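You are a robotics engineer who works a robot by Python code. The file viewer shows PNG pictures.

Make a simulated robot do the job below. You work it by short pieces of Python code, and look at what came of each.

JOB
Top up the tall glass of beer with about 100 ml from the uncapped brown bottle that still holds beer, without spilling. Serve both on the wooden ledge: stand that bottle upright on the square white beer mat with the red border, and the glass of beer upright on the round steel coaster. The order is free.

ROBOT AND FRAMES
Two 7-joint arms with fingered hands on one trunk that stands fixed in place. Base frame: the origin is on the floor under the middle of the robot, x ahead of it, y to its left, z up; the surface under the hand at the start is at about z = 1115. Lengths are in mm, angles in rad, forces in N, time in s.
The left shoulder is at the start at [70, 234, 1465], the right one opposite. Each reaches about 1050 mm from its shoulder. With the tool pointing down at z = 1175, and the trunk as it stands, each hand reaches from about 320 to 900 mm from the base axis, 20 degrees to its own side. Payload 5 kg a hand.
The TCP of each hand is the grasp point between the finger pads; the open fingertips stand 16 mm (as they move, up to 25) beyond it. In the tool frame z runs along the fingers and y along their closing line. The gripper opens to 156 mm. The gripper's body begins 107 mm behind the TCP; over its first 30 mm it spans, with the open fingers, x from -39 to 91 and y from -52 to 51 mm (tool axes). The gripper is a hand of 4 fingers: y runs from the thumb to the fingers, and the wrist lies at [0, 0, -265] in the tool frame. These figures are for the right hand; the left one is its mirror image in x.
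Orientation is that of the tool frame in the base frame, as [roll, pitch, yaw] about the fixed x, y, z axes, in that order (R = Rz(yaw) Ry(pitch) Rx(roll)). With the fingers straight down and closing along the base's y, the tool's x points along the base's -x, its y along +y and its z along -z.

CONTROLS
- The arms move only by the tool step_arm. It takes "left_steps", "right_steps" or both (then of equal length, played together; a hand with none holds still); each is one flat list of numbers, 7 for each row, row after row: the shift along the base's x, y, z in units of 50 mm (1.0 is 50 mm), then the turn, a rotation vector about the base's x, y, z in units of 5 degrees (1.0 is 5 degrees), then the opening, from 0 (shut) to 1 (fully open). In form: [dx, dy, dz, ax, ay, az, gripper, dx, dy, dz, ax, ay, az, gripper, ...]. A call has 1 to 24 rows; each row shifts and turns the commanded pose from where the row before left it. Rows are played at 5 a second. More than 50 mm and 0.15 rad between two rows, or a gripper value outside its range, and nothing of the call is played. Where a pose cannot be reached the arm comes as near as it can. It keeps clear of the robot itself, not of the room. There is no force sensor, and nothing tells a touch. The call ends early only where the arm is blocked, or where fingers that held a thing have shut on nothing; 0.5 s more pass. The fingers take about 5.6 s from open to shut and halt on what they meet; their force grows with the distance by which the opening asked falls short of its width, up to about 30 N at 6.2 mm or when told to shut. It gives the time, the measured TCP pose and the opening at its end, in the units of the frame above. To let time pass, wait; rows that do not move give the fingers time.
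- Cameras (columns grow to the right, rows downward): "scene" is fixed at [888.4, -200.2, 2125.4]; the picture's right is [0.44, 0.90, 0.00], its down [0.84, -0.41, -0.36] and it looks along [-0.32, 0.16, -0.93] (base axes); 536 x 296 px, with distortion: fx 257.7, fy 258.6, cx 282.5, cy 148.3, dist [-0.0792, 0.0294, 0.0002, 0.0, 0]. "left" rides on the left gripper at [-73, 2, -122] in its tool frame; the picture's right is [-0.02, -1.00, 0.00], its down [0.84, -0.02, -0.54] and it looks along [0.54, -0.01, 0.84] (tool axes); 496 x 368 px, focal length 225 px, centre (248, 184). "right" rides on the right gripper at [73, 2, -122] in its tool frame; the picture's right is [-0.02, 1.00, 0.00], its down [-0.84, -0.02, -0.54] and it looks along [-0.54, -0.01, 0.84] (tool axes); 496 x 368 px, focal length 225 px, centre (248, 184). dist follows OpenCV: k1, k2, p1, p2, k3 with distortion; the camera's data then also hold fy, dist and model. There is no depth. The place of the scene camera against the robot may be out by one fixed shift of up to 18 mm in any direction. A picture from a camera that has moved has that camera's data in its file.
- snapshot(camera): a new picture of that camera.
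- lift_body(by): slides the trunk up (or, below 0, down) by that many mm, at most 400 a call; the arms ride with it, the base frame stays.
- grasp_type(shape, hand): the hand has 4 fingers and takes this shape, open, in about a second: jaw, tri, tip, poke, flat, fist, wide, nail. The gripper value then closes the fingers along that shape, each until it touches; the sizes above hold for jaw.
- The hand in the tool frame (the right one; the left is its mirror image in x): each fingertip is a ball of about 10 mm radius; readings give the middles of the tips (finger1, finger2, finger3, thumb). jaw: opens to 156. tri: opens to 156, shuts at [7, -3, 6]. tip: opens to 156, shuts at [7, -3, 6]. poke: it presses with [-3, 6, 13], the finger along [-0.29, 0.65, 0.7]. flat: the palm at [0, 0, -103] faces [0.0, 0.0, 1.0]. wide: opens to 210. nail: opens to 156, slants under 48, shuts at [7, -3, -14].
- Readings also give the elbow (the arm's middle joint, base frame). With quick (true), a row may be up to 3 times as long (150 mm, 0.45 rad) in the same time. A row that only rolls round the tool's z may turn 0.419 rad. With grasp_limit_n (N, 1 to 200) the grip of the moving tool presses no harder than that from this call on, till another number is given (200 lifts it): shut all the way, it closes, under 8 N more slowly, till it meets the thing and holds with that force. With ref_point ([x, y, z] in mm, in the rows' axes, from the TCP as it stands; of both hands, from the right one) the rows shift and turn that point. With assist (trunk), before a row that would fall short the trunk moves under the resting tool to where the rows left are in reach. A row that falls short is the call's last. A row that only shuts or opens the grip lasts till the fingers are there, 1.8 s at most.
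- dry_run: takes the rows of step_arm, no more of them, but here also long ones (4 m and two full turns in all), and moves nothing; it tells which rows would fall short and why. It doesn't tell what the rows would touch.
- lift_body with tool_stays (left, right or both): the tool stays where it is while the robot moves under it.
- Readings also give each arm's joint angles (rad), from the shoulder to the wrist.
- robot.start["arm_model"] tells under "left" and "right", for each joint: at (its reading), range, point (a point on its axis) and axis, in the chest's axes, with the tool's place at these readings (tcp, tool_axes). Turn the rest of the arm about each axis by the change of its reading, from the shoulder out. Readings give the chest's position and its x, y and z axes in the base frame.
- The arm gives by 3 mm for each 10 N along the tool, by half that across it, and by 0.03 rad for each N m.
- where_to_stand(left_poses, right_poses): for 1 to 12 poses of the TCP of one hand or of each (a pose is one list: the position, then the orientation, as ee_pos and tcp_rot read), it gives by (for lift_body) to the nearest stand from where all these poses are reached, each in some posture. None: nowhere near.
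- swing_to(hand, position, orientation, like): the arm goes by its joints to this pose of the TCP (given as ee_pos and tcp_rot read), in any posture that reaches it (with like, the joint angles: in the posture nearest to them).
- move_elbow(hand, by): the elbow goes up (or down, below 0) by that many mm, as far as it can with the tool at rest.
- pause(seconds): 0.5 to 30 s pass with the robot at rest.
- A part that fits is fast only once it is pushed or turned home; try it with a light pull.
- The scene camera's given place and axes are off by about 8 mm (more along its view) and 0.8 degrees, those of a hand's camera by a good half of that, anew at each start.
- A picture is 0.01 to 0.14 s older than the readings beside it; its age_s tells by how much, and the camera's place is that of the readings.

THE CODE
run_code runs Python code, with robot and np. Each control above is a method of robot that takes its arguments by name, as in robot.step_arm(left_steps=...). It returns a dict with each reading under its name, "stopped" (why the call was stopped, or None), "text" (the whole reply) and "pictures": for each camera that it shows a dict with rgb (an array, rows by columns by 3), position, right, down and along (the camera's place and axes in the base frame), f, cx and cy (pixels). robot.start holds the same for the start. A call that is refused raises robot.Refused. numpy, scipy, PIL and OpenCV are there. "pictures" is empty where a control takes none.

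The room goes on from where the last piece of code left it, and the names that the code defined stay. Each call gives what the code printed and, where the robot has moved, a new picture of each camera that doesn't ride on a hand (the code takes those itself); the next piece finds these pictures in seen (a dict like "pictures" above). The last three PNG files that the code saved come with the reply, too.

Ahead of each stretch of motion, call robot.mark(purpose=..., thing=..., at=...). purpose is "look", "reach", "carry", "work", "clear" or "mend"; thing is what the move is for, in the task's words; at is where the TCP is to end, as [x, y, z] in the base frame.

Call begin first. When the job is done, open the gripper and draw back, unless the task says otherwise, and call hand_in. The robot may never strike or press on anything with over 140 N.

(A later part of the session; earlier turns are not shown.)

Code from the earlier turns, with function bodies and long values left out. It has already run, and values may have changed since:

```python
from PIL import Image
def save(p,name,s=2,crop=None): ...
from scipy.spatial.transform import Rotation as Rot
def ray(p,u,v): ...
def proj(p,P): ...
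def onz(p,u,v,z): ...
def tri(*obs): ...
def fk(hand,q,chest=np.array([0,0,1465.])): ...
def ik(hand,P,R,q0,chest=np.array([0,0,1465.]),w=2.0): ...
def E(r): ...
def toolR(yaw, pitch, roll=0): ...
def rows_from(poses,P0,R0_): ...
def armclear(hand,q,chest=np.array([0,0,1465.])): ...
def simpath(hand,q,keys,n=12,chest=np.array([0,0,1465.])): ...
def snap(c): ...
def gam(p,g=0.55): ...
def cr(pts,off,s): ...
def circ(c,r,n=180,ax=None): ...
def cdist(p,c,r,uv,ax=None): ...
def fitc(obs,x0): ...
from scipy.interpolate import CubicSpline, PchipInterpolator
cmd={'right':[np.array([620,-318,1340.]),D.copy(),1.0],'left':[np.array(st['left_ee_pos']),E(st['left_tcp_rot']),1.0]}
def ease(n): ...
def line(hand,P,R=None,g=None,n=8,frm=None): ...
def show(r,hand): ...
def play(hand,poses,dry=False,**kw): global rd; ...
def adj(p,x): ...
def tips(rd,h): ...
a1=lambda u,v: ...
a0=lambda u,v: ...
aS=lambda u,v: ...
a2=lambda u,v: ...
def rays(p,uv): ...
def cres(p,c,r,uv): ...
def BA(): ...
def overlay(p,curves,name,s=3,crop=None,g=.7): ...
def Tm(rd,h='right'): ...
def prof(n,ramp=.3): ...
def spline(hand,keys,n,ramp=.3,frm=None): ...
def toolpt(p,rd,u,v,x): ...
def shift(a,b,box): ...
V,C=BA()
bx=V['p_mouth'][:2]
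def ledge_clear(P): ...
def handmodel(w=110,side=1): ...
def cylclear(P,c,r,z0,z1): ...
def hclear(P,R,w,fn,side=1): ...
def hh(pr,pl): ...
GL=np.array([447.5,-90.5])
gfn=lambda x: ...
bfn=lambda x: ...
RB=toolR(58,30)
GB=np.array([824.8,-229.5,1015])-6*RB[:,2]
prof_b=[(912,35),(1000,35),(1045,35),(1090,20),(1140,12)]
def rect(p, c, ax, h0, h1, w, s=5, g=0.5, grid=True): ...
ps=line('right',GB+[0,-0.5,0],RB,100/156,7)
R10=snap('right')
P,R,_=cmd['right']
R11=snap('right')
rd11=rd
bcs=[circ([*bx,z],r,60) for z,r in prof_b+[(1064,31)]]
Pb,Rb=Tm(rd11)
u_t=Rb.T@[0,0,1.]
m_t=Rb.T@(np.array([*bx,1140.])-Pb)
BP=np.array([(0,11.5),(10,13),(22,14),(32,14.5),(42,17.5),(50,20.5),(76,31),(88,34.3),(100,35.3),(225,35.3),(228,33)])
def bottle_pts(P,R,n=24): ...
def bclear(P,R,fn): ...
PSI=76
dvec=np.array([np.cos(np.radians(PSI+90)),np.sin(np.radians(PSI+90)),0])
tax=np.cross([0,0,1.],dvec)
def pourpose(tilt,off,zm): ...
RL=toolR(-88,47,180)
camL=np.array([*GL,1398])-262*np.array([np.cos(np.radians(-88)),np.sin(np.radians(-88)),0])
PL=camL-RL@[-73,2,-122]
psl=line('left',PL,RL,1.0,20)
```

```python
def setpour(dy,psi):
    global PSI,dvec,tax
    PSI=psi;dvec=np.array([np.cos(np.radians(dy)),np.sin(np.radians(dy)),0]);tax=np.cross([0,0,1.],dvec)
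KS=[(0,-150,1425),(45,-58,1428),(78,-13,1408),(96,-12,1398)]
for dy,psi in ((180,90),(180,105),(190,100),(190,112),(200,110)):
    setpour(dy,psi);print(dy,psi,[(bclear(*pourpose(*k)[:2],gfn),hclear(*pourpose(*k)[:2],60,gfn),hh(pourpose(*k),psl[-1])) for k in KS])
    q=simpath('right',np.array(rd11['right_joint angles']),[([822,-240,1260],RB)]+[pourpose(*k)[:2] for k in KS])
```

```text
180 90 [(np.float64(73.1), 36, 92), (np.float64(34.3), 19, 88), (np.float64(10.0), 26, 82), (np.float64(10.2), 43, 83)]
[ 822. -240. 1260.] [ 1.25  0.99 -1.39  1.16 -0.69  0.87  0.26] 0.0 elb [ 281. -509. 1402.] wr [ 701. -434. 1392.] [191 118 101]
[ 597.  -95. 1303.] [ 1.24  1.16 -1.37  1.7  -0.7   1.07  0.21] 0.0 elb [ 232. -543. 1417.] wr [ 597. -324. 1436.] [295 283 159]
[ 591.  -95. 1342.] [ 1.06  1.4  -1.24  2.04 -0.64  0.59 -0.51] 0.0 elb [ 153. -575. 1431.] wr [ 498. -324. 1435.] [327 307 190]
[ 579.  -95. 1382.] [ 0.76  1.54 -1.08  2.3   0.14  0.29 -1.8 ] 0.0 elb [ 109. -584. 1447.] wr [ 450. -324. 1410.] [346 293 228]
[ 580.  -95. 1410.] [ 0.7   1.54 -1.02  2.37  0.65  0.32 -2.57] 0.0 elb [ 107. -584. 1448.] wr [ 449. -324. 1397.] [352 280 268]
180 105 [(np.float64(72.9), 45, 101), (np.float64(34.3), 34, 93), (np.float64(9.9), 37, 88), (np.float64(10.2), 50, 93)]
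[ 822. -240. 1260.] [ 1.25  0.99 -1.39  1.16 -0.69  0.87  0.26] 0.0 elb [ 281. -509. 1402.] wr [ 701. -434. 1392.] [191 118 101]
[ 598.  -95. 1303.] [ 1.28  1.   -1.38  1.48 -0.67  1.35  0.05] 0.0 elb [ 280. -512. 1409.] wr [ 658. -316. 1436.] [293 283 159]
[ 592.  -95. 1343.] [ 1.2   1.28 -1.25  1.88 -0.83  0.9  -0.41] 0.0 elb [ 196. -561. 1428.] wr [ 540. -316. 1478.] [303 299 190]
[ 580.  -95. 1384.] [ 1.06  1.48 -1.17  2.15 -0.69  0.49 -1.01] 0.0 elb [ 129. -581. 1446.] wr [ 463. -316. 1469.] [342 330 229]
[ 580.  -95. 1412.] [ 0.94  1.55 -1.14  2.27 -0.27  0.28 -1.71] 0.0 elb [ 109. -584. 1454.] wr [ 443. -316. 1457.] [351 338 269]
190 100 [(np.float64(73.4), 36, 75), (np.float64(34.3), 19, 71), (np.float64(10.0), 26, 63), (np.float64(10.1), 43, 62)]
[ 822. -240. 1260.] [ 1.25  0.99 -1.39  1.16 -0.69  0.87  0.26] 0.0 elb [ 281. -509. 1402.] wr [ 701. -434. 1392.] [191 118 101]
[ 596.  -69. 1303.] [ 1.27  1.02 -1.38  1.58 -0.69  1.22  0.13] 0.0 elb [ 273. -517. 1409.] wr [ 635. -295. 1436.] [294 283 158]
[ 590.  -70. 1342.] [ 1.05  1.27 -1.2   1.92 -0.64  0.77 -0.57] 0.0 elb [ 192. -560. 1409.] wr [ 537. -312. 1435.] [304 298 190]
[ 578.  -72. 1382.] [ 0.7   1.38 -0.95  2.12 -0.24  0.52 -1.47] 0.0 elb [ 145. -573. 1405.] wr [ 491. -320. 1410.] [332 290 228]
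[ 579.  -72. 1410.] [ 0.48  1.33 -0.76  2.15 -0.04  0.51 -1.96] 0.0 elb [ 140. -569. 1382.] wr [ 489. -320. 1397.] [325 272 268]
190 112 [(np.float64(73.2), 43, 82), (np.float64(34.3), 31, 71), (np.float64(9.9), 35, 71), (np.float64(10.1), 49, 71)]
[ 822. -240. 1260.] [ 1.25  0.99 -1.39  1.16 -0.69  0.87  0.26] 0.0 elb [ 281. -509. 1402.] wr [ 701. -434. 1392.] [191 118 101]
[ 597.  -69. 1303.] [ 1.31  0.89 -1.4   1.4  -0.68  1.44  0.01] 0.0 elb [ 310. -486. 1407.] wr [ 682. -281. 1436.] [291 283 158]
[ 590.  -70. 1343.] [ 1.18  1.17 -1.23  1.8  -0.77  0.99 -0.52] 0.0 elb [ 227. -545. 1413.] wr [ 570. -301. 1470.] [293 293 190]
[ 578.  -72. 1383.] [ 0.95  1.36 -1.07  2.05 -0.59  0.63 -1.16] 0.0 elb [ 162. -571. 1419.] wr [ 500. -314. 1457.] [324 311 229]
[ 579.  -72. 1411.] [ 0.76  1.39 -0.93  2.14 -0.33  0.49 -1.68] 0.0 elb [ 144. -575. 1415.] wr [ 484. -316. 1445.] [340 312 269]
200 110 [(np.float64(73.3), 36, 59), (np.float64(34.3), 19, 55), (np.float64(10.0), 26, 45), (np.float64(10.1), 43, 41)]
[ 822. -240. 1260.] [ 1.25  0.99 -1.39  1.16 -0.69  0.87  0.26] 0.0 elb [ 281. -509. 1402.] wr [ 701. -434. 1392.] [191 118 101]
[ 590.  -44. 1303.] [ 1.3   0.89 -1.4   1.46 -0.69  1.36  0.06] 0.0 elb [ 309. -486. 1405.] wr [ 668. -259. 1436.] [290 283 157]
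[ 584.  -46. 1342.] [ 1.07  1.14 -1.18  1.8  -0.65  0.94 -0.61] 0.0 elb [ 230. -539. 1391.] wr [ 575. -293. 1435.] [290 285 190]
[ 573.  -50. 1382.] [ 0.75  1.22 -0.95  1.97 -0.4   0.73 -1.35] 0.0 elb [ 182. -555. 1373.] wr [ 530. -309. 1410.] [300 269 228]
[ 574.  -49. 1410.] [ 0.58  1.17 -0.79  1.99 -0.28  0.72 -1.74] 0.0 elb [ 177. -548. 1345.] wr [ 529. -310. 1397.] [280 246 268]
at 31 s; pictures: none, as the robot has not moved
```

```python
setpour(190,108)
robot.mark(purpose='look',thing='beer level in the tall glass, to measure 100 ml',at=[float(x) for x in PL.round()])
psl=spline('left',[(PL,RL,1.0)],16,.25)
play('left',psl)
L12=snap('left');rd12=rd
c=adj(L12,V['m_left'])
overlay(c,[circ([*GL,1375],38.7,60),circ([*GL,1325],38,60),circ([*GL,1130],39.5,40)],'l.png',2)
Image.fromarray(rect(c,[*GL,0],[0,0,1],1260,1420,70,6,.8)).save('a.png')
```

```text
t 34.3 stopped None pos [445.8, 34.8, 1358.0] rot [3.14, -0.754, -1.54] w 156.0 
 tips [[-21.5, 87.7, 6.5], [22.3, 88.0, 6.0], [22.3, -87.9, 6.6], [-21.7, -87.7, 5.4]] 
 q [-0.333, 2.11, 0.356, 2.246, -0.457, 0.778, 0.421] elb [163.3, 527.8, 1635.5] chest [0.4, -0.8, 1465.2]
 err [ 0.678 -0.101 -0.561] [-0.203  0.06  -0.298]
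at 34 s; pictures: scene, l.png, a.png
```

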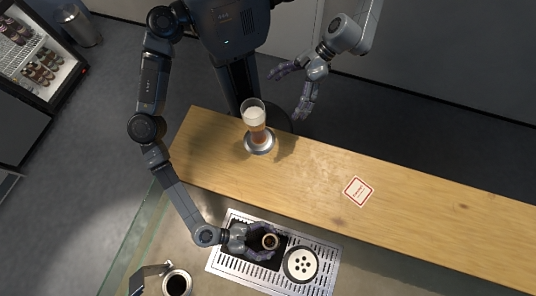

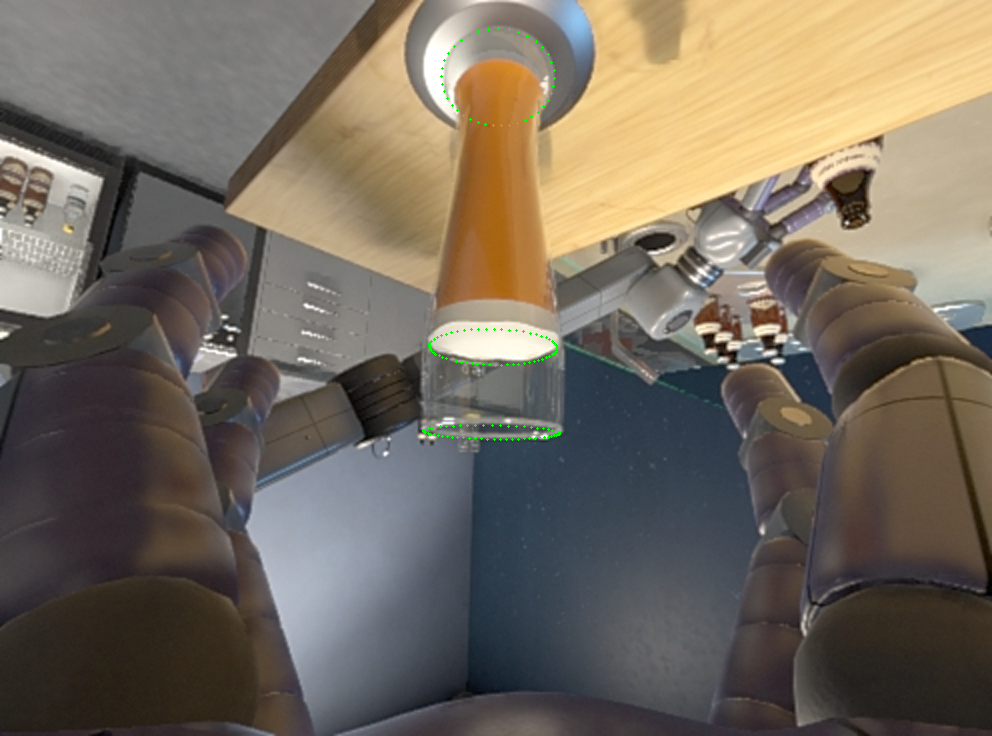

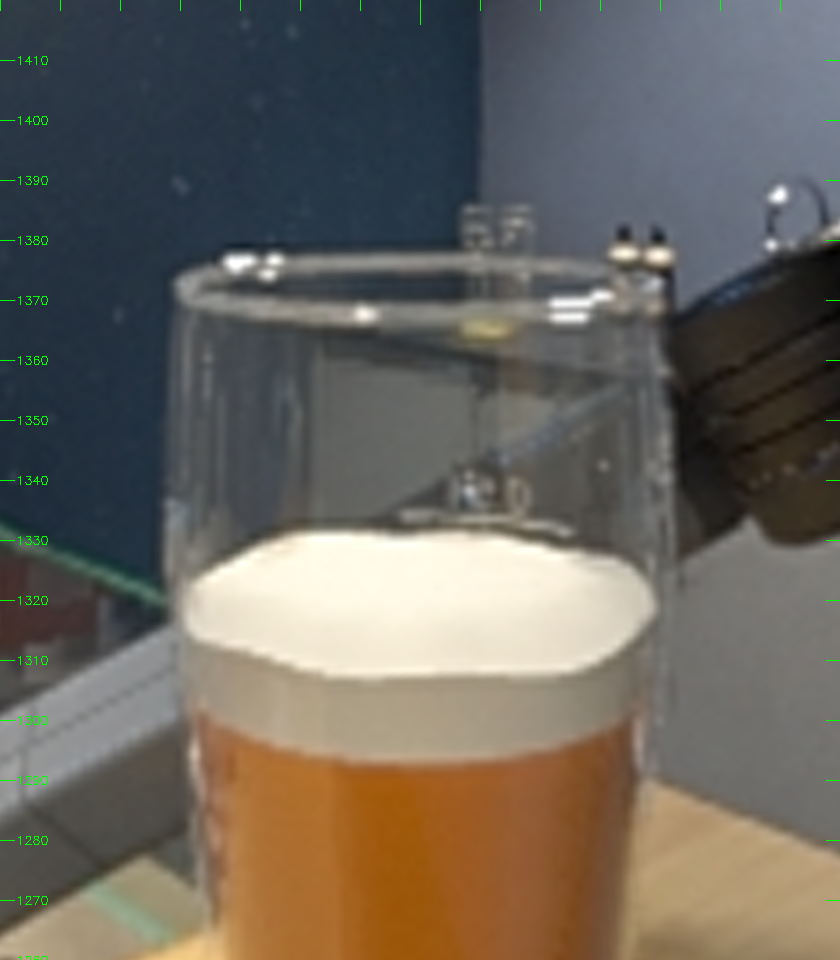

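```python
from scipy.ndimage import map_coordinates
def level(Lp):
    c=adj(Lp,V['m_left']);v=c['position'][:2]-GL;a0=np.arctan2(v[1],v[0]);zs=np.arange(1285,1380,.1);out=[]
    for da in np.radians([-25,-15,-5,5,15,25]):
        r=np.interp(zs,[1285,1308,1320,1332,1350,1372],[34,37.2,38.7,39.6,39.8,38])
        X=np.c_[GL[0]+r*np.cos(a0+da),GL[1]+r*np.sin(a0+da),zs];uv=proj(c,X)-.5
        col=np.stack([map_coordinates(Lp['rgb'][...,k].astype(float),[uv[:,1],uv[:,0]],order=1) for k in range(3)],1)
        sat=(col[:,0]-col[:,2])/(col[:,0]+1);i0=np.argmax(sat<.4);b=col[:,2]
        th=(b[max(i0-40,0)]+b[min(i0+30,len(b)-1)])/2;j=max(i0-40,0);out.append(zs[j+np.argmax(b[j:]>th)])
    return float(np.median(out))
lv=[level(snap('left')) for i in range(3)];print(level(L12),lv);LV0=np.mean(lv)
setpour(190,108)
k0=pourpose(0,-150,1425)
keys=[([823,-238,1150],RB,0),([805,-228,1262],toolR(61,30),0),([720,-165,1298],toolR(78,30),0)]
PSI=98;keys.append((np.array([622,-88,1308]),pourpose(8,0,0)[1],0));PSI=108
keys.append(pourpose(35,-76,1429))
ps=spline('right',keys,24,.2)
for p in ps: print(p[0].round(),round(np.degrees(np.arccos(min(1,(p[1]@u_t)[2])))),bclear(p[0],p[1],ledge_clear),bclear(p[0],p[1],gfn),hclear(p[0],p[1],60,ledge_clear),hclear(p[0],p[1],60,gfn),hh(p,cmd['left']))
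play('right',ps,dry=True)
```

```text
1307.999999999979 [1307.999999999979, 1307.999999999979, 1307.999999999979]
[ 822. -235. 1019.] 0 66.8 335.2 31 277 419
[ 822. -235. 1028.] 0 67.4 333.9 32 276 414
[ 823. -236. 1048.] 0 68.5 331.2 33 274 402
[ 823. -237. 1079.] 0 69.4 328.7 35 273 383
[ 823. -238. 1115.] 0 69.9 328.0 40 272 363
[ 823. -238. 1152.] 0 69.9 328.1 49 272 345
[ 820. -237. 1194.] 0 66.9 324.9 73 270 326
[ 814. -233. 1235.] 0 63.0 317.5 103 263 309
[ 805. -228. 1262.] 0 64.8 307.6 123 255 295
[ 790. -218. 1276.] 0 62.4 289.8 131 239 279
[ 767. -201. 1286.] 0 63.0 261.7 137 214 252
[ 741. -181. 1294.] 0 70.3 230.0 145 187 222
[ 717. -162. 1299.] 0 74.9 201.6 149 162 196
[ 692. -143. 1301.] 1 77.4 173.3 152 136 170
[ 667. -123. 1303.] 2 78.5 144.2 153 108 144
[ 644. -104. 1305.] 4 79.2 118.4 153 83 119
[ 626.  -91. 1307.] 7 80.3 99.4 153 64 101
[ 615.  -84. 1310.] 10 82.7 86.7 155 52 92
[ 605.  -78. 1315.] 15 86.3 74.7 156 41 85
[ 598.  -73. 1320.] 22 91.7 63.9 158 33 81
[ 593.  -71. 1325.] 28 98.1 53.3 160 29 79
[ 592.  -70. 1328.] 33 103.3 47.4 161 28 79
[ 592.  -70. 1329.] 35 105.8 44.9 161 28 79
[ 592.  -70. 1330.] 35 106.2 44.5 161 28 79
max step 41.714062046196275 0.12213926101123398
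every row is in reach
right fingertips at the last pose, as now bent (base frame): [[577.0, -83.0, 1291.0], [550.0, -66.0, 1320.0], [608.0, -45.0, 1363.0], [636.0, -62.0, 1334.0]]
at 34 s; pictures: scene
```

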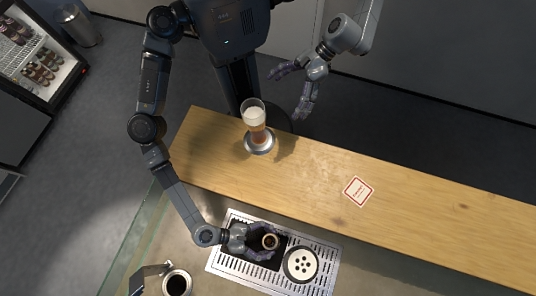

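```python
robot.mark(purpose='carry',thing='brown bottle to the tall glass',at=[float(x) for x in keys[-1][0].round()])
play('right',line('right',[822.3,-236,1065],RB,0,4))
R13=snap('right');rd13=rd
def slip(p): return np.r_[shift(R11,p,(200,50,285,190)),shift(R11,p,(215,275,285,305))]
s=slip(R13);print('slip px',s)
bt=[(c-Pb)@Rb for c in bcs]
if abs(s).max()<5:
    play('right',spline('right',keys,23,.2))
    R13=snap('right');rd13=rd;print('slip px',slip(R13))
L13=snap('left');P,R=Tm(rd)
overlay(adj(R13,V['m_right']),[c@R.T+P for c in bt],'r.png',2,g=.6)
overlay(adj(L13,V['m_left']),[c@R.T+P for c in bt],'l.png',2,g=.6)
```

```text
t 35.5 stopped None pos [822.2, -237.2, 1063.0] rot [3.14, 1.045, -2.131] w 58.2 
 tips [[21.8, 37.1, 5.5], [-23.1, 37.8, 6.2], [-21.3, -38.0, 5.8], [22.6, -38.6, 5.4]] 
 q [0.963, 0.805, -1.344, 0.916, -0.539, 0.805, -0.101] elb [291.9, -465.0, 1317.8] chest [1.3, 0.5, 1465.8]
 err [-0.1 -1.2 -2. ] [-0.082  0.106 -0.018]
slip px [-0.222 -0.875 -0.337 -0.193]
t 40.9 stopped None pos [590.9, -70.9, 1331.0] rot [-2.268, 0.731, -0.557] w 57.9 
 tips [[21.8, 37.1, 5.5], [-23.1, 37.8, 6.2], [-21.3, -38.0, 5.8], [22.2, -37.7, 5.7]] 
 q [1.196, 1.161, -1.267, 1.775, -0.742, 1.012, -0.377] elb [230.6, -543.4, 1412.6] chest [0.5, 0.3, 1463.5]
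 err [-1.122 -1.233  1.38 ] [ 0.036 -0.193 -0.23 ]
Traceback (most recent call last):
  File "code31", line 10, in <module>
    R13=snap('right');rd13=rd;print('slip px',slip(R13))
                                              ~~~~^^^^^
  File "code31", line 5, in slip
    def slip(p): return np.r_[shift(R11,p,(200,50,285,190)),shift(R11,p,(215,275,285,305))]
                                                            ~~~~~^^^^^^^^^^^^^^^^^^^^^^^^^
  File "code20", line 9, in shift
    return cv2.findTransformECC(A,B,np.eye(2,3,dtype=np.float32),cv2.MOTION_TRANSLATION)[1][:,2]
           ~~~~~~~~~~~~~~~~~~~~^^^^^^^^^^^^^^^^^^^^^^^^^^^^^^^^^^^^^^^^^^^^^^^^^^^^^^^^^
cv2.error: OpenCV(4.12.0) /io/opencv/modules/video/src/ecc.cpp:574: error: (-7:Iterations do not converge) NaN encountered. in function 'findTransformECC'
at 41 s; pictures: scene
```

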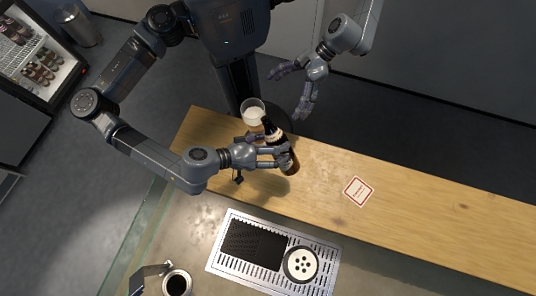

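```python
L13=snap('left');P,R=Tm(rd)
overlay(adj(R13,V['m_right']),[c@R.T+P for c in bt],'r.png',2,g=.6)
overlay(adj(L13,V['m_left']),[c@R.T+P for c in bt]+[circ([*GL,1375],38.7,60)],'l.png',4,(190,80,440,290),g=.6)
print(level(L13))
```

```text
1308.049999999979
at 41 s; pictures: r.png, l.png
```

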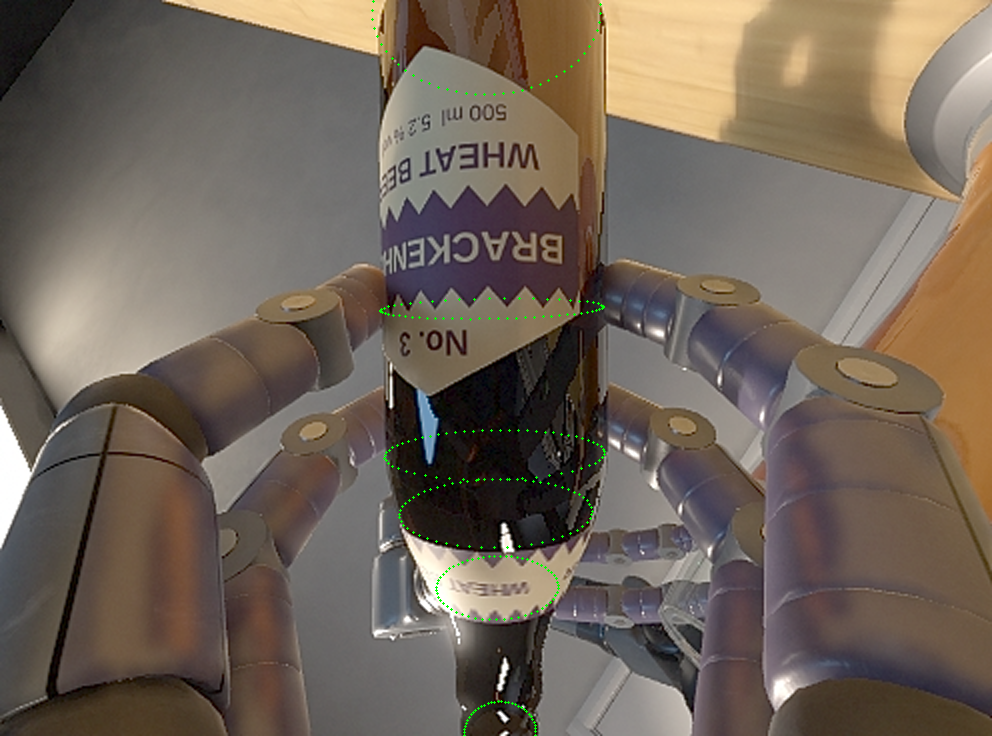

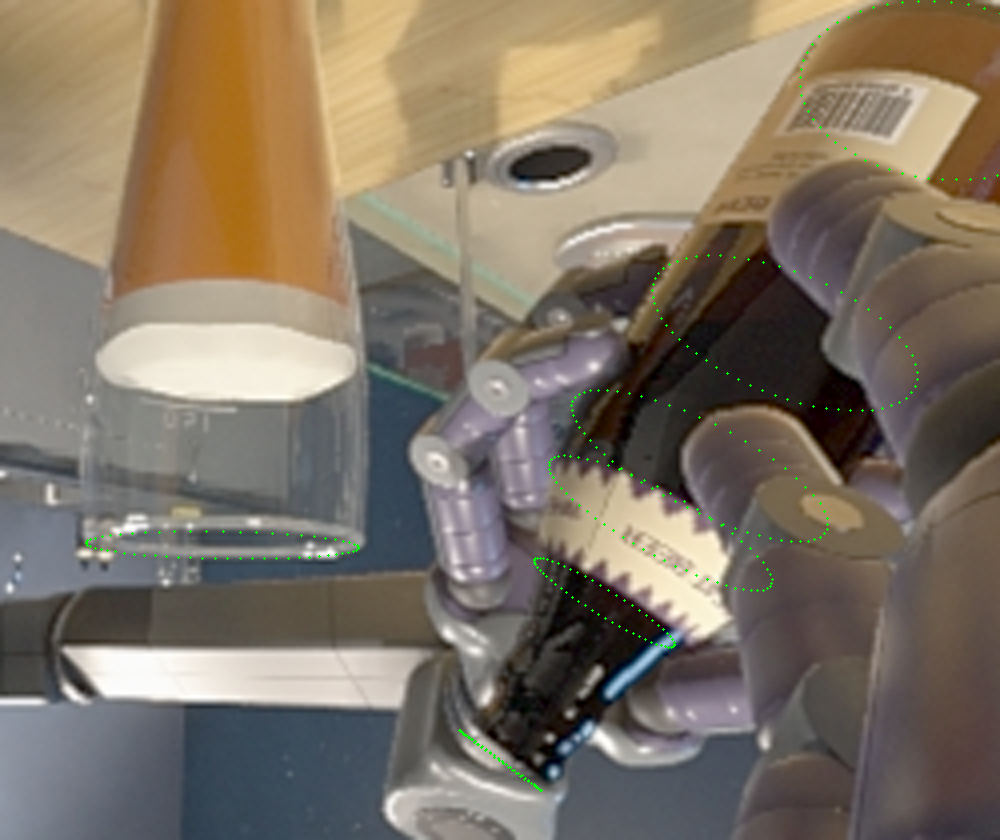

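```python
def retained(tilt,wall=3.2):
    s=np.arange(0,221,.5);r=np.maximum(np.interp(s,*BP.T)-wall,8.5);t=np.radians(tilt)
    h=np.clip((-r[0]*np.sin(t)+s*np.cos(t))/np.sin(t)/r,-1,1)
    return float((r*r*(np.pi-np.arccos(h)+h*np.sqrt(1-h*h))).sum()*.5/1000)
print([(t,round(retained(t))) for t in (70,75,78,80,82,84,86,88,90,91,92,93,94,95,96,98,100)])
TK=np.array([(0,-150,1425),(35,-76,1429),(50,-46,1426),(65,-23,1418),(78,-13,1408),(85,-12,1403),(90,-12,1400),(96,-12,1398),(105,-12,1397)],float)
fT=PchipInterpolator(TK[:,0],TK[:,1:]);corr=np.zeros(3)
def pp(t):
    p=pourpose(t,*fT(t));return (p[0]+corr,p[1],0.0)
robot.mark(purpose='work',thing='pour about 100 ml from the brown bottle into the tall glass',at=[float(x) for x in pp(93)[0].round()])
ps=[pp(35+(78-35)*s) for s in prof(11,.35)]
print([(bclear(p[0],p[1],gfn),hclear(p[0],p[1],60,gfn)) for p in ps])
play('right',ps);tilt=78
L14=snap('left');R14=snap('right');rd14=rd;P,R=Tm(rd)
def gview(Lp,s=5): return rect(adj(Lp,V['m_left']),[*GL,0],[0,0,1],1285,1435,65,s,.7)
Image.fromarray(gview(L14,6)).save('a.png')
overlay(adj(R14,V['m_right']),[c@R.T+P for c in bt],'r.png',2,g=.6)
overlay(adj(snap('scene'),V['m_scene']),[c[::3]@R.T+P for c in bt]+[circ([*GL,1375],38.7,40)],'s.png',10,(220,80,310,160))
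print(level(L14),P+R@m_t)
```

```text
[(70, 506), (75, 477), (78, 445), (80, 412), (82, 368), (84, 319), (86, 269), (88, 217), (90, 167), (91, 142), (92, 119), (93, 96), (94, 75), (95, 56), (96, 40), (98, 18), (100, 7)]
[(np.float64(44.1), 28), (np.float64(41.5), 27), (np.float64(36.0), 26), (np.float64(29.0), 25), (np.float64(23.2), 24), (np.float64(17.9), 24), (np.float64(14.2), 26), (np.float64(11.5), 28), (np.float64(10.2), 30), (np.float64(10.0), 32), (np.float64(10.0), 32)]
t 43.6 stopped None pos [576.8, -72.4, 1381.3] rot [-1.799, 0.111, -0.35] w 57.9 
 tips [[21.8, 37.1, 5.5], [-21.9, 38.2, 6.1], [-21.3, -38.0, 5.8], [22.2, -37.7, 5.7]] 
 q [0.895, 1.386, -1.07, 2.086, -0.463, 0.578, -1.269] elb [151.5, -574.0, 1420.1] chest [0.5, 0.4, 1463.9]
 err [-1.421 -0.3   -1.72 ] [-0.187 -0.007 -0.149]
1306.94999999998 [ 458.837  -88.155 1406.319]
at 44 s; pictures: scene, a.png, r.png, s.png
```

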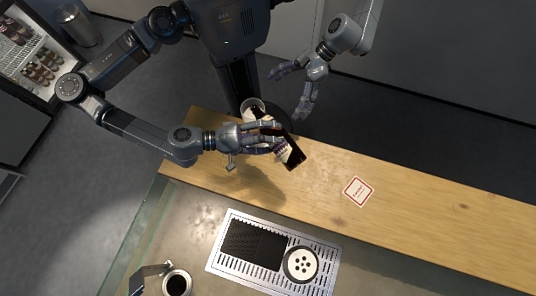

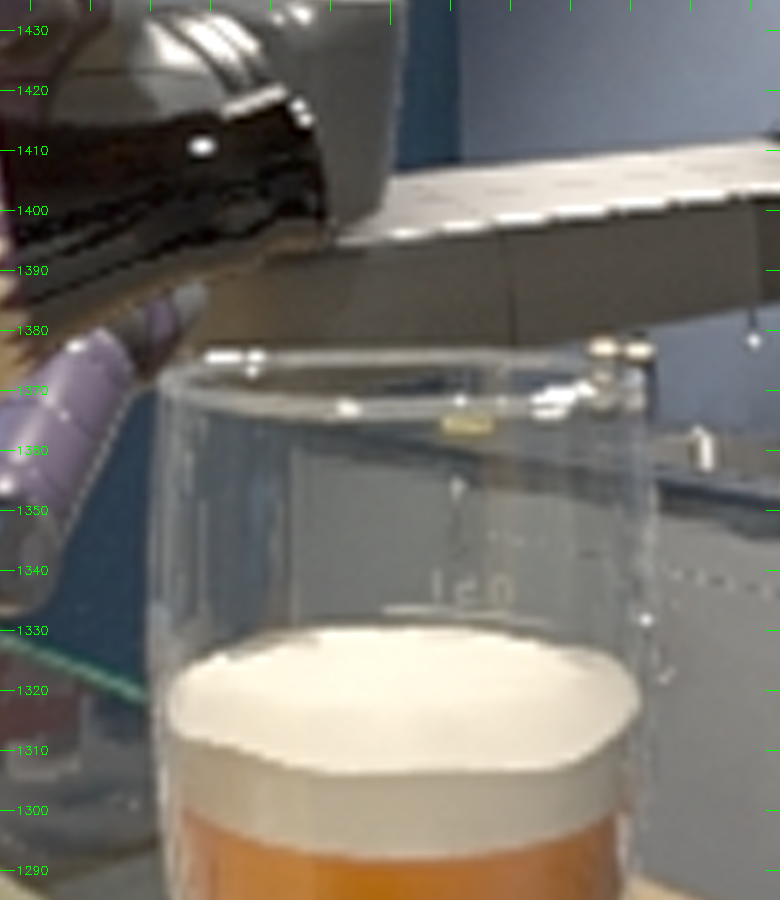

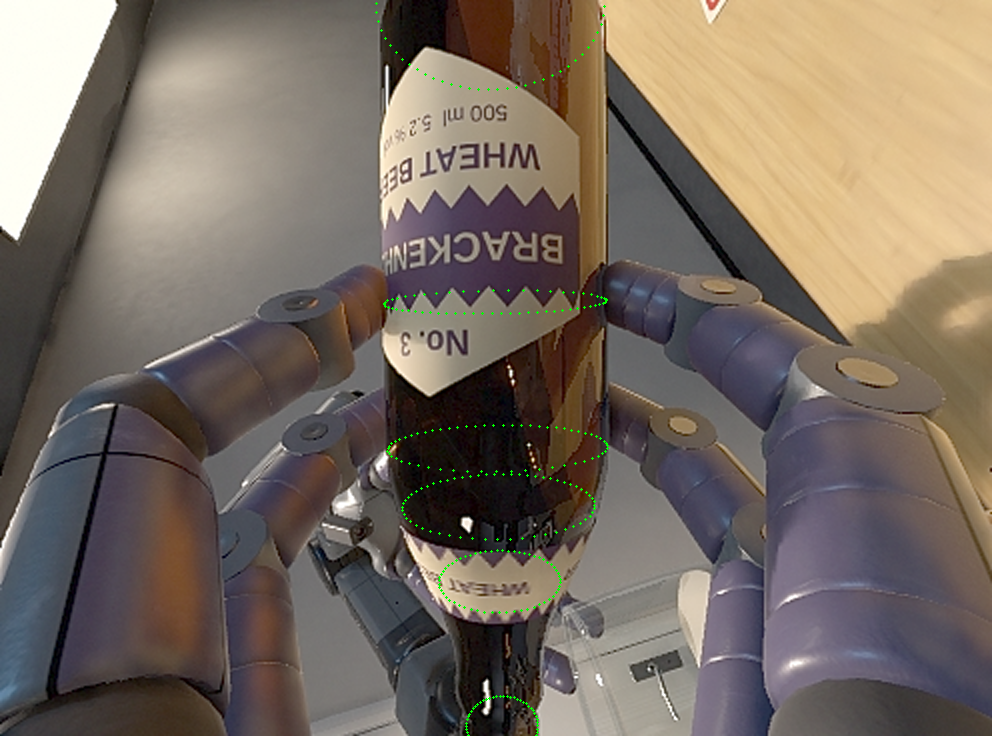

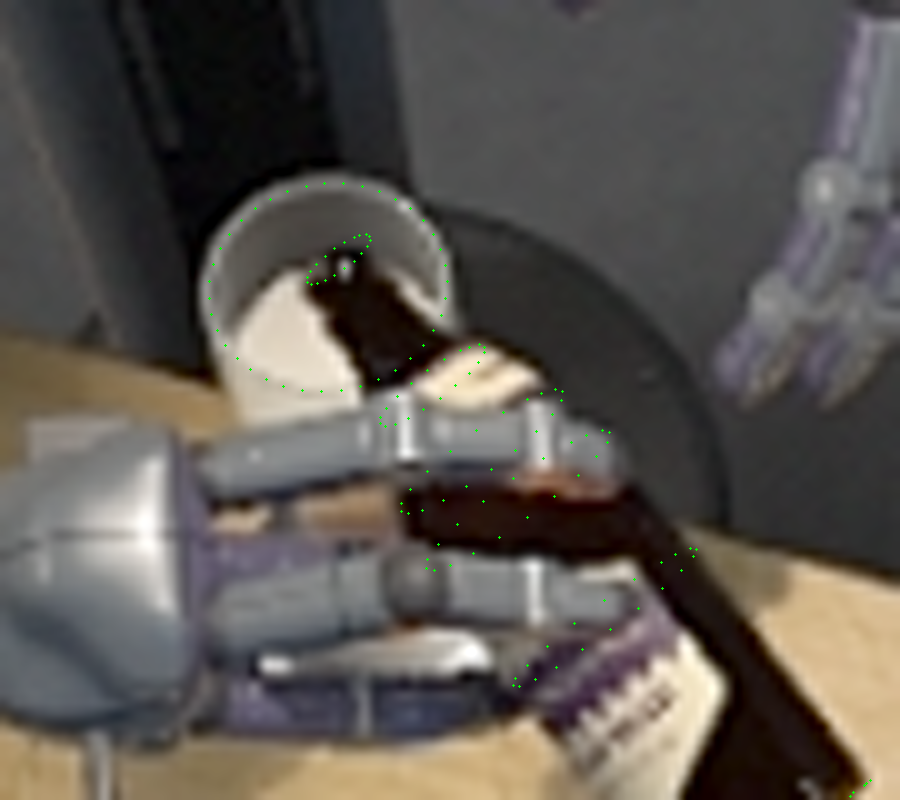

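```python
def fix(Lp):
    q=dict(Lp)
    for k in ('position','right','down','along'): q[k]=L12[k]
    return q
def vol(z):
    zs=np.linspace(LV0,z,50);r=np.interp(zs,[1285,1308,1320,1332,1350,1372],[34,37.2,38.7,39.6,39.8,38]);return float(np.pi*(r*r).mean()*(z-LV0)/1000)
print(level(fix(L13)),level(fix(L14)))
log=[]
def watch():
    p=fix(snap('left'));z=level(p);log.append((tilt,p,z));print('  tilt',tilt,'level',round(z,1),'ml',round(vol(z)));return vol(z)
def tilt_to(t,n):
    global tilt,rd
    ps=[pp(tilt+(t-tilt)*s) for s in ease(n)]
    rd=robot.step_arm(right_steps=rows_from(ps,cmd['right'][0],cmd['right'][1]));cmd['right']=list(ps[-1]);tilt=t
    P,R=Tm(rd);print('t',rd['t'],rd['stopped'],'tilt',round(np.degrees(np.arccos((R@u_t)[2])),2),'mouth',(P+R@m_t).round(1))
corr=np.array([-1.,0,-1.])
tilt_to(90,9)
for i in range(4):
    v=watch()
    if v>85: tilt_to(80,3);break
Image.fromarray(np.hstack([gview(l[1],4) for l in (log[0],log[-1])])).save('a.png')
save(gam(snap('right'),.6),'r.png')
```

```text
1308.2499999999789 1308.3499999999788
t 45.6 None tilt 89.93 mouth [ 458.3  -89.  1399.1]
  tilt 90 level 1309.7 ml 7
  tilt 90 level 1309.7 ml 8
  tilt 90 level 1309.7 ml 7
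  tilt 90 level 1309.8 ml 8
at 46 s; pictures: scene, a.png, r.png
```

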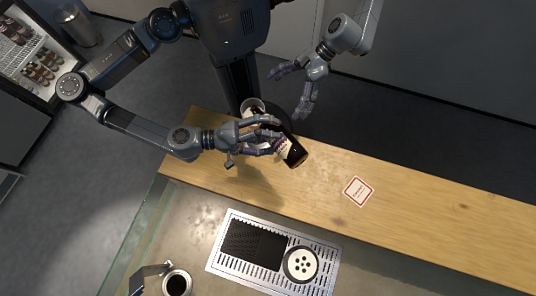

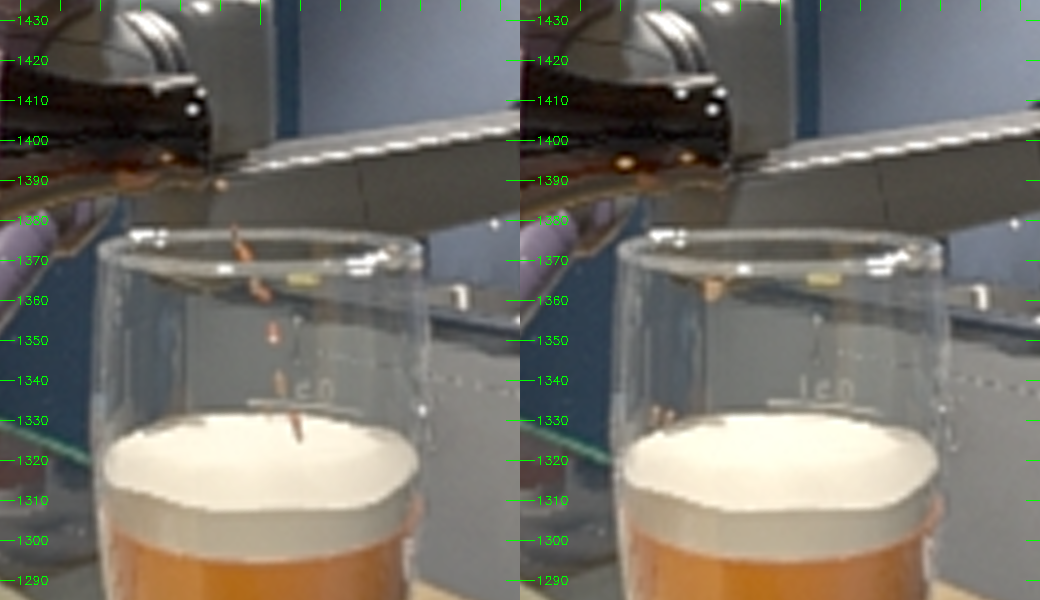

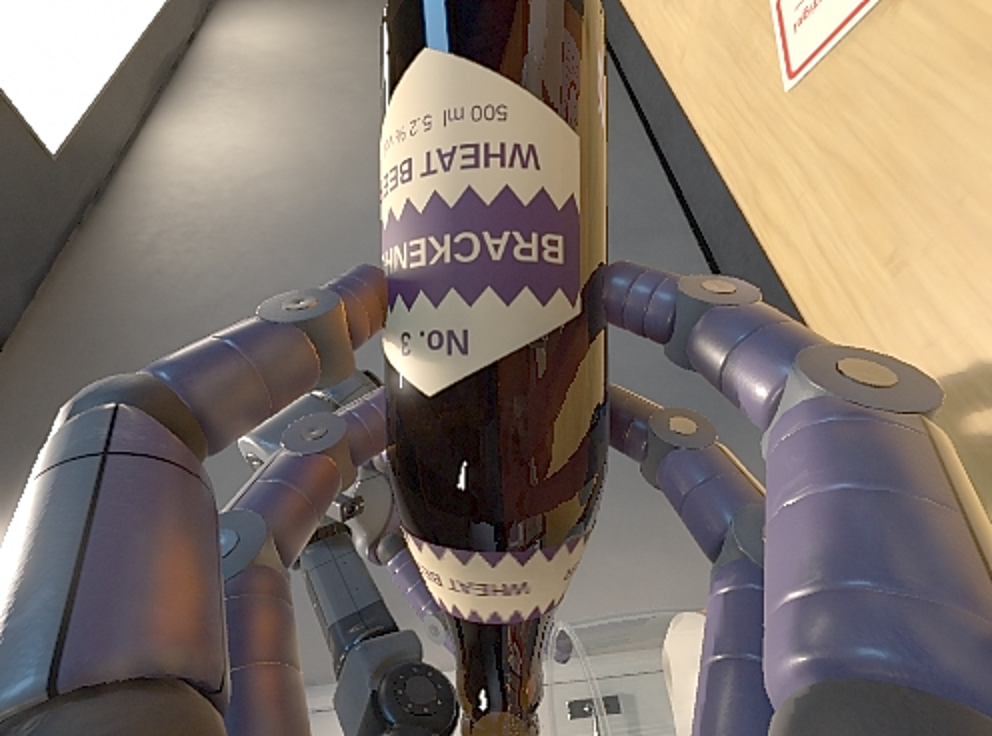

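```python
LV0=1308.25
watch()
Image.fromarray(np.hstack([gview(l[1],4) for l in (log[1],log[2],log[-1])])).save('a.png')
save(log[-1][1],'l.png')
```

```text
tilt 90 level 1310.0 ml 8
at 47 s; pictures: a.png, l.png
```

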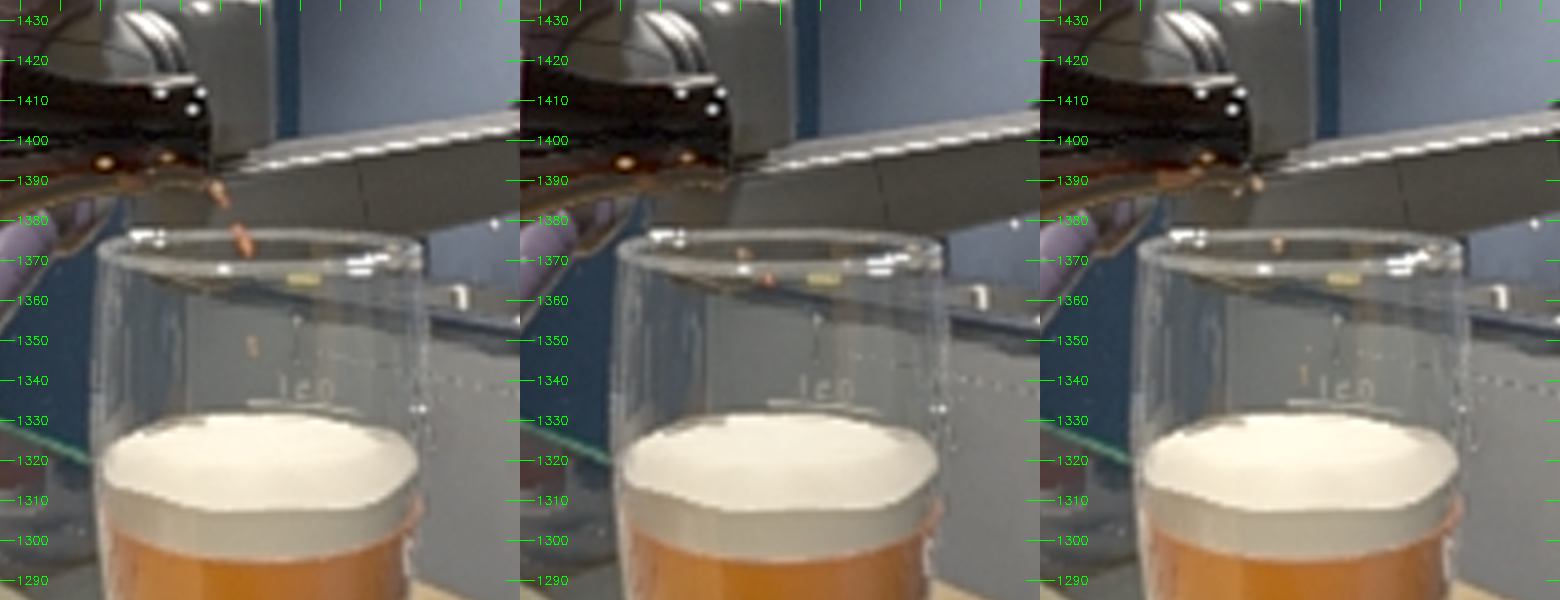

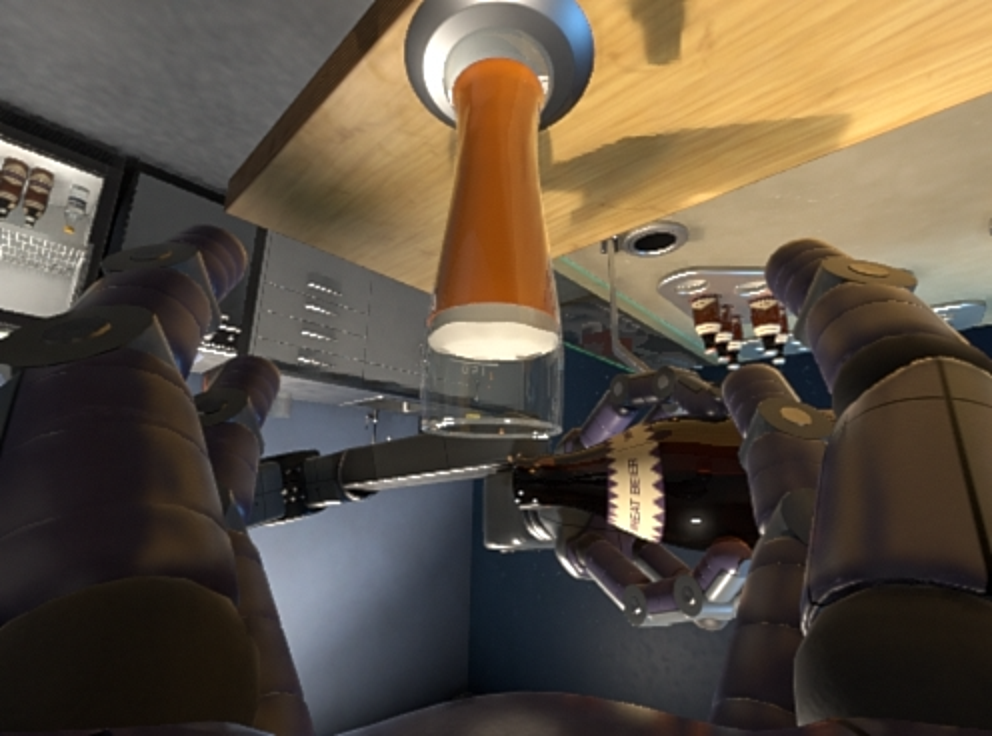

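```python
def foamtop(Lp):
    c=adj(Lp,V['m_left']);v=c['position'][:2]-GL;a0=np.arctan2(v[1],v[0]);z0=level(Lp);zs=np.arange(z0+3.5,z0+30,.1);out=[]
    for da in np.radians(np.arange(-45,46,10)):
        r=np.interp(zs,[1285,1308,1320,1332,1350,1372],[34,37.2,38.7,39.6,39.8,38])
        X=np.c_[GL[0]+r*np.cos(a0+da),GL[1]+r*np.sin(a0+da),zs];uv=proj(c,X)-.5
        b=map_coordinates(Lp['rgb'][...,1].astype(float),[uv[:,1],uv[:,0]],order=1);out.append(zs[np.argmax(b>(b[0]+b.max())/2)])
    return float(np.mean(out))
print('foam',foamtop(L12),foamtop(fix(L14)),foamtop(log[-1][1]))
n0=len(log);done=False
for t in (92,92.8):
    tilt_to(t,3)
    for i in range(4):
        v=watch()
        if v>88: done=True;break
    if done or v>55: break
if done: tilt_to(80,4)
print([round(foamtop(l[1]),1) for l in log[n0:]])
Image.fromarray(np.hstack([gview(l[1],4) for l in (log[n0],log[-3],log[-1])])).save('a.png')
```

```text
foam 1320.9399999999705 1321.1599999999703 1321.1799999999703
t 47.9 None tilt 91.89 mouth [ 456.2  -90.1 1398.2]
  tilt 92 level 1310.3 ml 9
  tilt 92 level 1310.3 ml 9
  tilt 92 level 1310.5 ml 10
  tilt 92 level 1310.7 ml 11
t 49.3 None tilt 92.82 mouth [ 457.4  -88.7 1397.6]
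  tilt 92.8 level 1313.9 ml 25
  tilt 92.8 level 1313.8 ml 25
  tilt 92.8 level 1314.2 ml 26
  tilt 92.8 level 1315.1 ml 31
[1321.2, 1321.1, 1322.5, 1323.3, 1328.3, 1328.3, 1329.6, 1330.0]
at 50 s; pictures: scene, a.png
```

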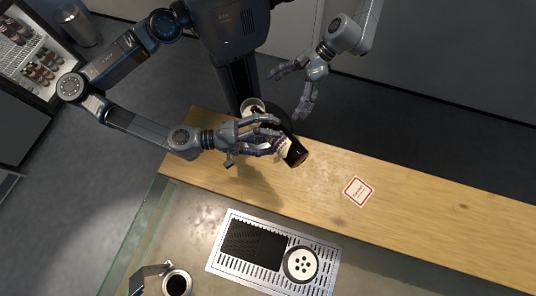

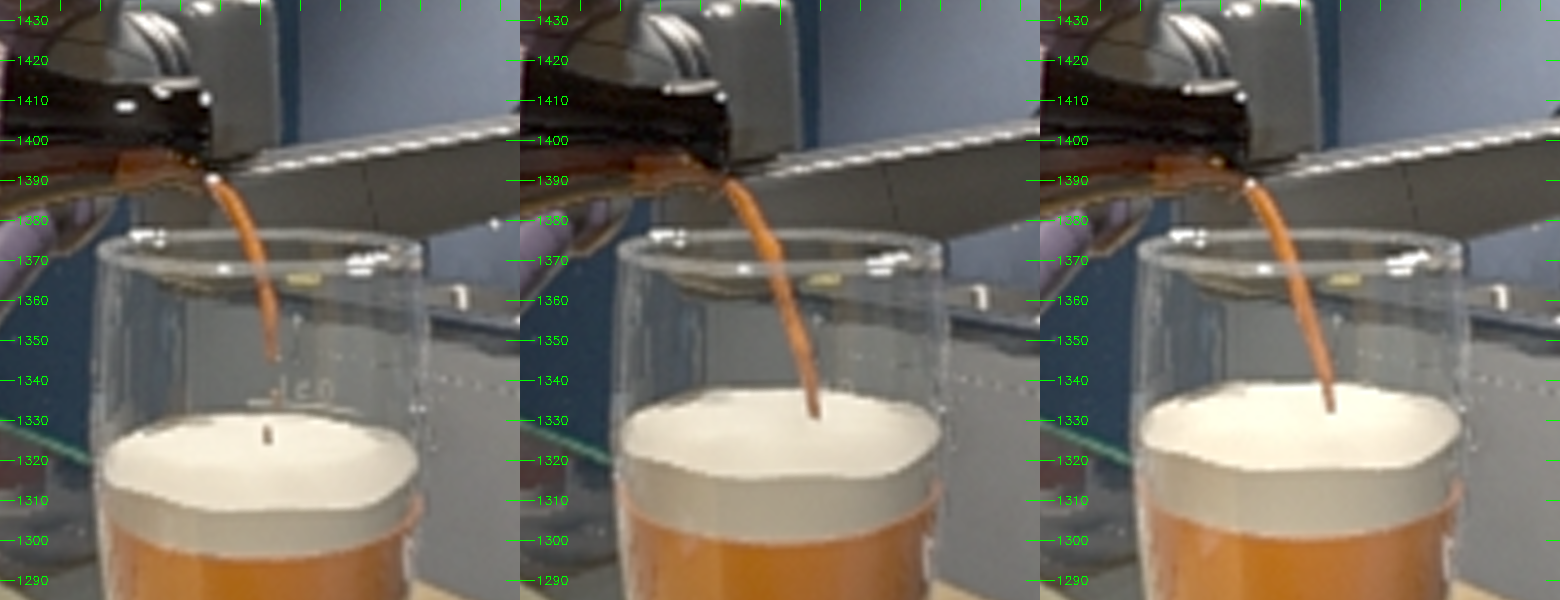

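```python
n0=len(log);done=False
v=watch()
for it in range(8):
    if v>=90: done=True;break
    if tilt<95.6 and (it==0 or v-vprev<9 or v<60): 
        vprev=v;tilt_to(round(tilt+(0.9 if v<65 else 0.5),2),2)
    else: vprev=v
    for i in range(6):
        v=watch()
        if v>=90: done=True;break
    if done: break
if done: tilt_to(80,4);watch()
print([round(foamtop(l[1]),1) for l in log[n0:]])
Image.fromarray(np.hstack([gview(l[1],4) for l in (log[n0],log[-2],log[-1])])).save('a.png')
```

```text
tilt 92.8 level 1320.3 ml 55
t 54.6 None tilt 93.85 mouth [ 459.1  -89.5 1396.6]
  tilt 93.7 level 1321.6 ml 61
  tilt 93.7 level 1321.7 ml 61
  tilt 93.7 level 1322.0 ml 63
  tilt 93.7 level 1322.3 ml 64
  tilt 93.7 level 1322.3 ml 64
  tilt 93.7 level 1322.6 ml 66
  tilt 93.7 level 1322.6 ml 66
  tilt 93.7 level 1323.0 ml 67
  tilt 93.7 level 1322.8 ml 67
  tilt 93.7 level 1323.2 ml 68
  tilt 93.7 level 1323.3 ml 69
  tilt 93.7 level 1323.5 ml 70
t 56.9 None tilt 94.27 mouth [ 459.5  -89.3 1395.5]
  tilt 94.2 level 1325.1 ml 78
  tilt 94.2 level 1325.5 ml 79
  tilt 94.2 level 1325.5 ml 79
  tilt 94.2 level 1325.5 ml 79
  tilt 94.2 level 1325.8 ml 81
  tilt 94.2 level 1325.9 ml 81
  tilt 94.2 level 1325.9 ml 81
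  tilt 94.2 level 1326.1 ml 82
  tilt 94.2 level 1326.3 ml 83
  tilt 94.2 level 1326.3 ml 83
  tilt 94.2 level 1326.5 ml 84
  tilt 94.2 level 1326.4 ml 84
t 58.9 None tilt 94.53 mouth [ 457.9  -88.3 1396.3]
  tilt 94.7 level 1327.6 ml 90
  tilt 94.7 level 1327.6 ml 89
  tilt 94.7 level 1328.6 ml 94
t 60.9 None tilt 80.07 mouth [ 459.   -87.8 1404.8]
  tilt 80 level 1329.0 ml 96
[1337.5, 1338.9, 1339.4, 1339.4, 1340.2, 1340.2, 1340.2, 1340.6, 1340.5, 1340.5, 1340.8, 1340.8, 1340.8, 1343.2, 1343.1, 1343.1, 1343.2, 1343.6, 1343.6, 1343.6, 1343.6, 1343.6, 1343.6, 1343.6, 1344.6, 1344.6, 1345.5, 1345.5, 1346.8]
at 61 s; pictures: scene, a.png
```

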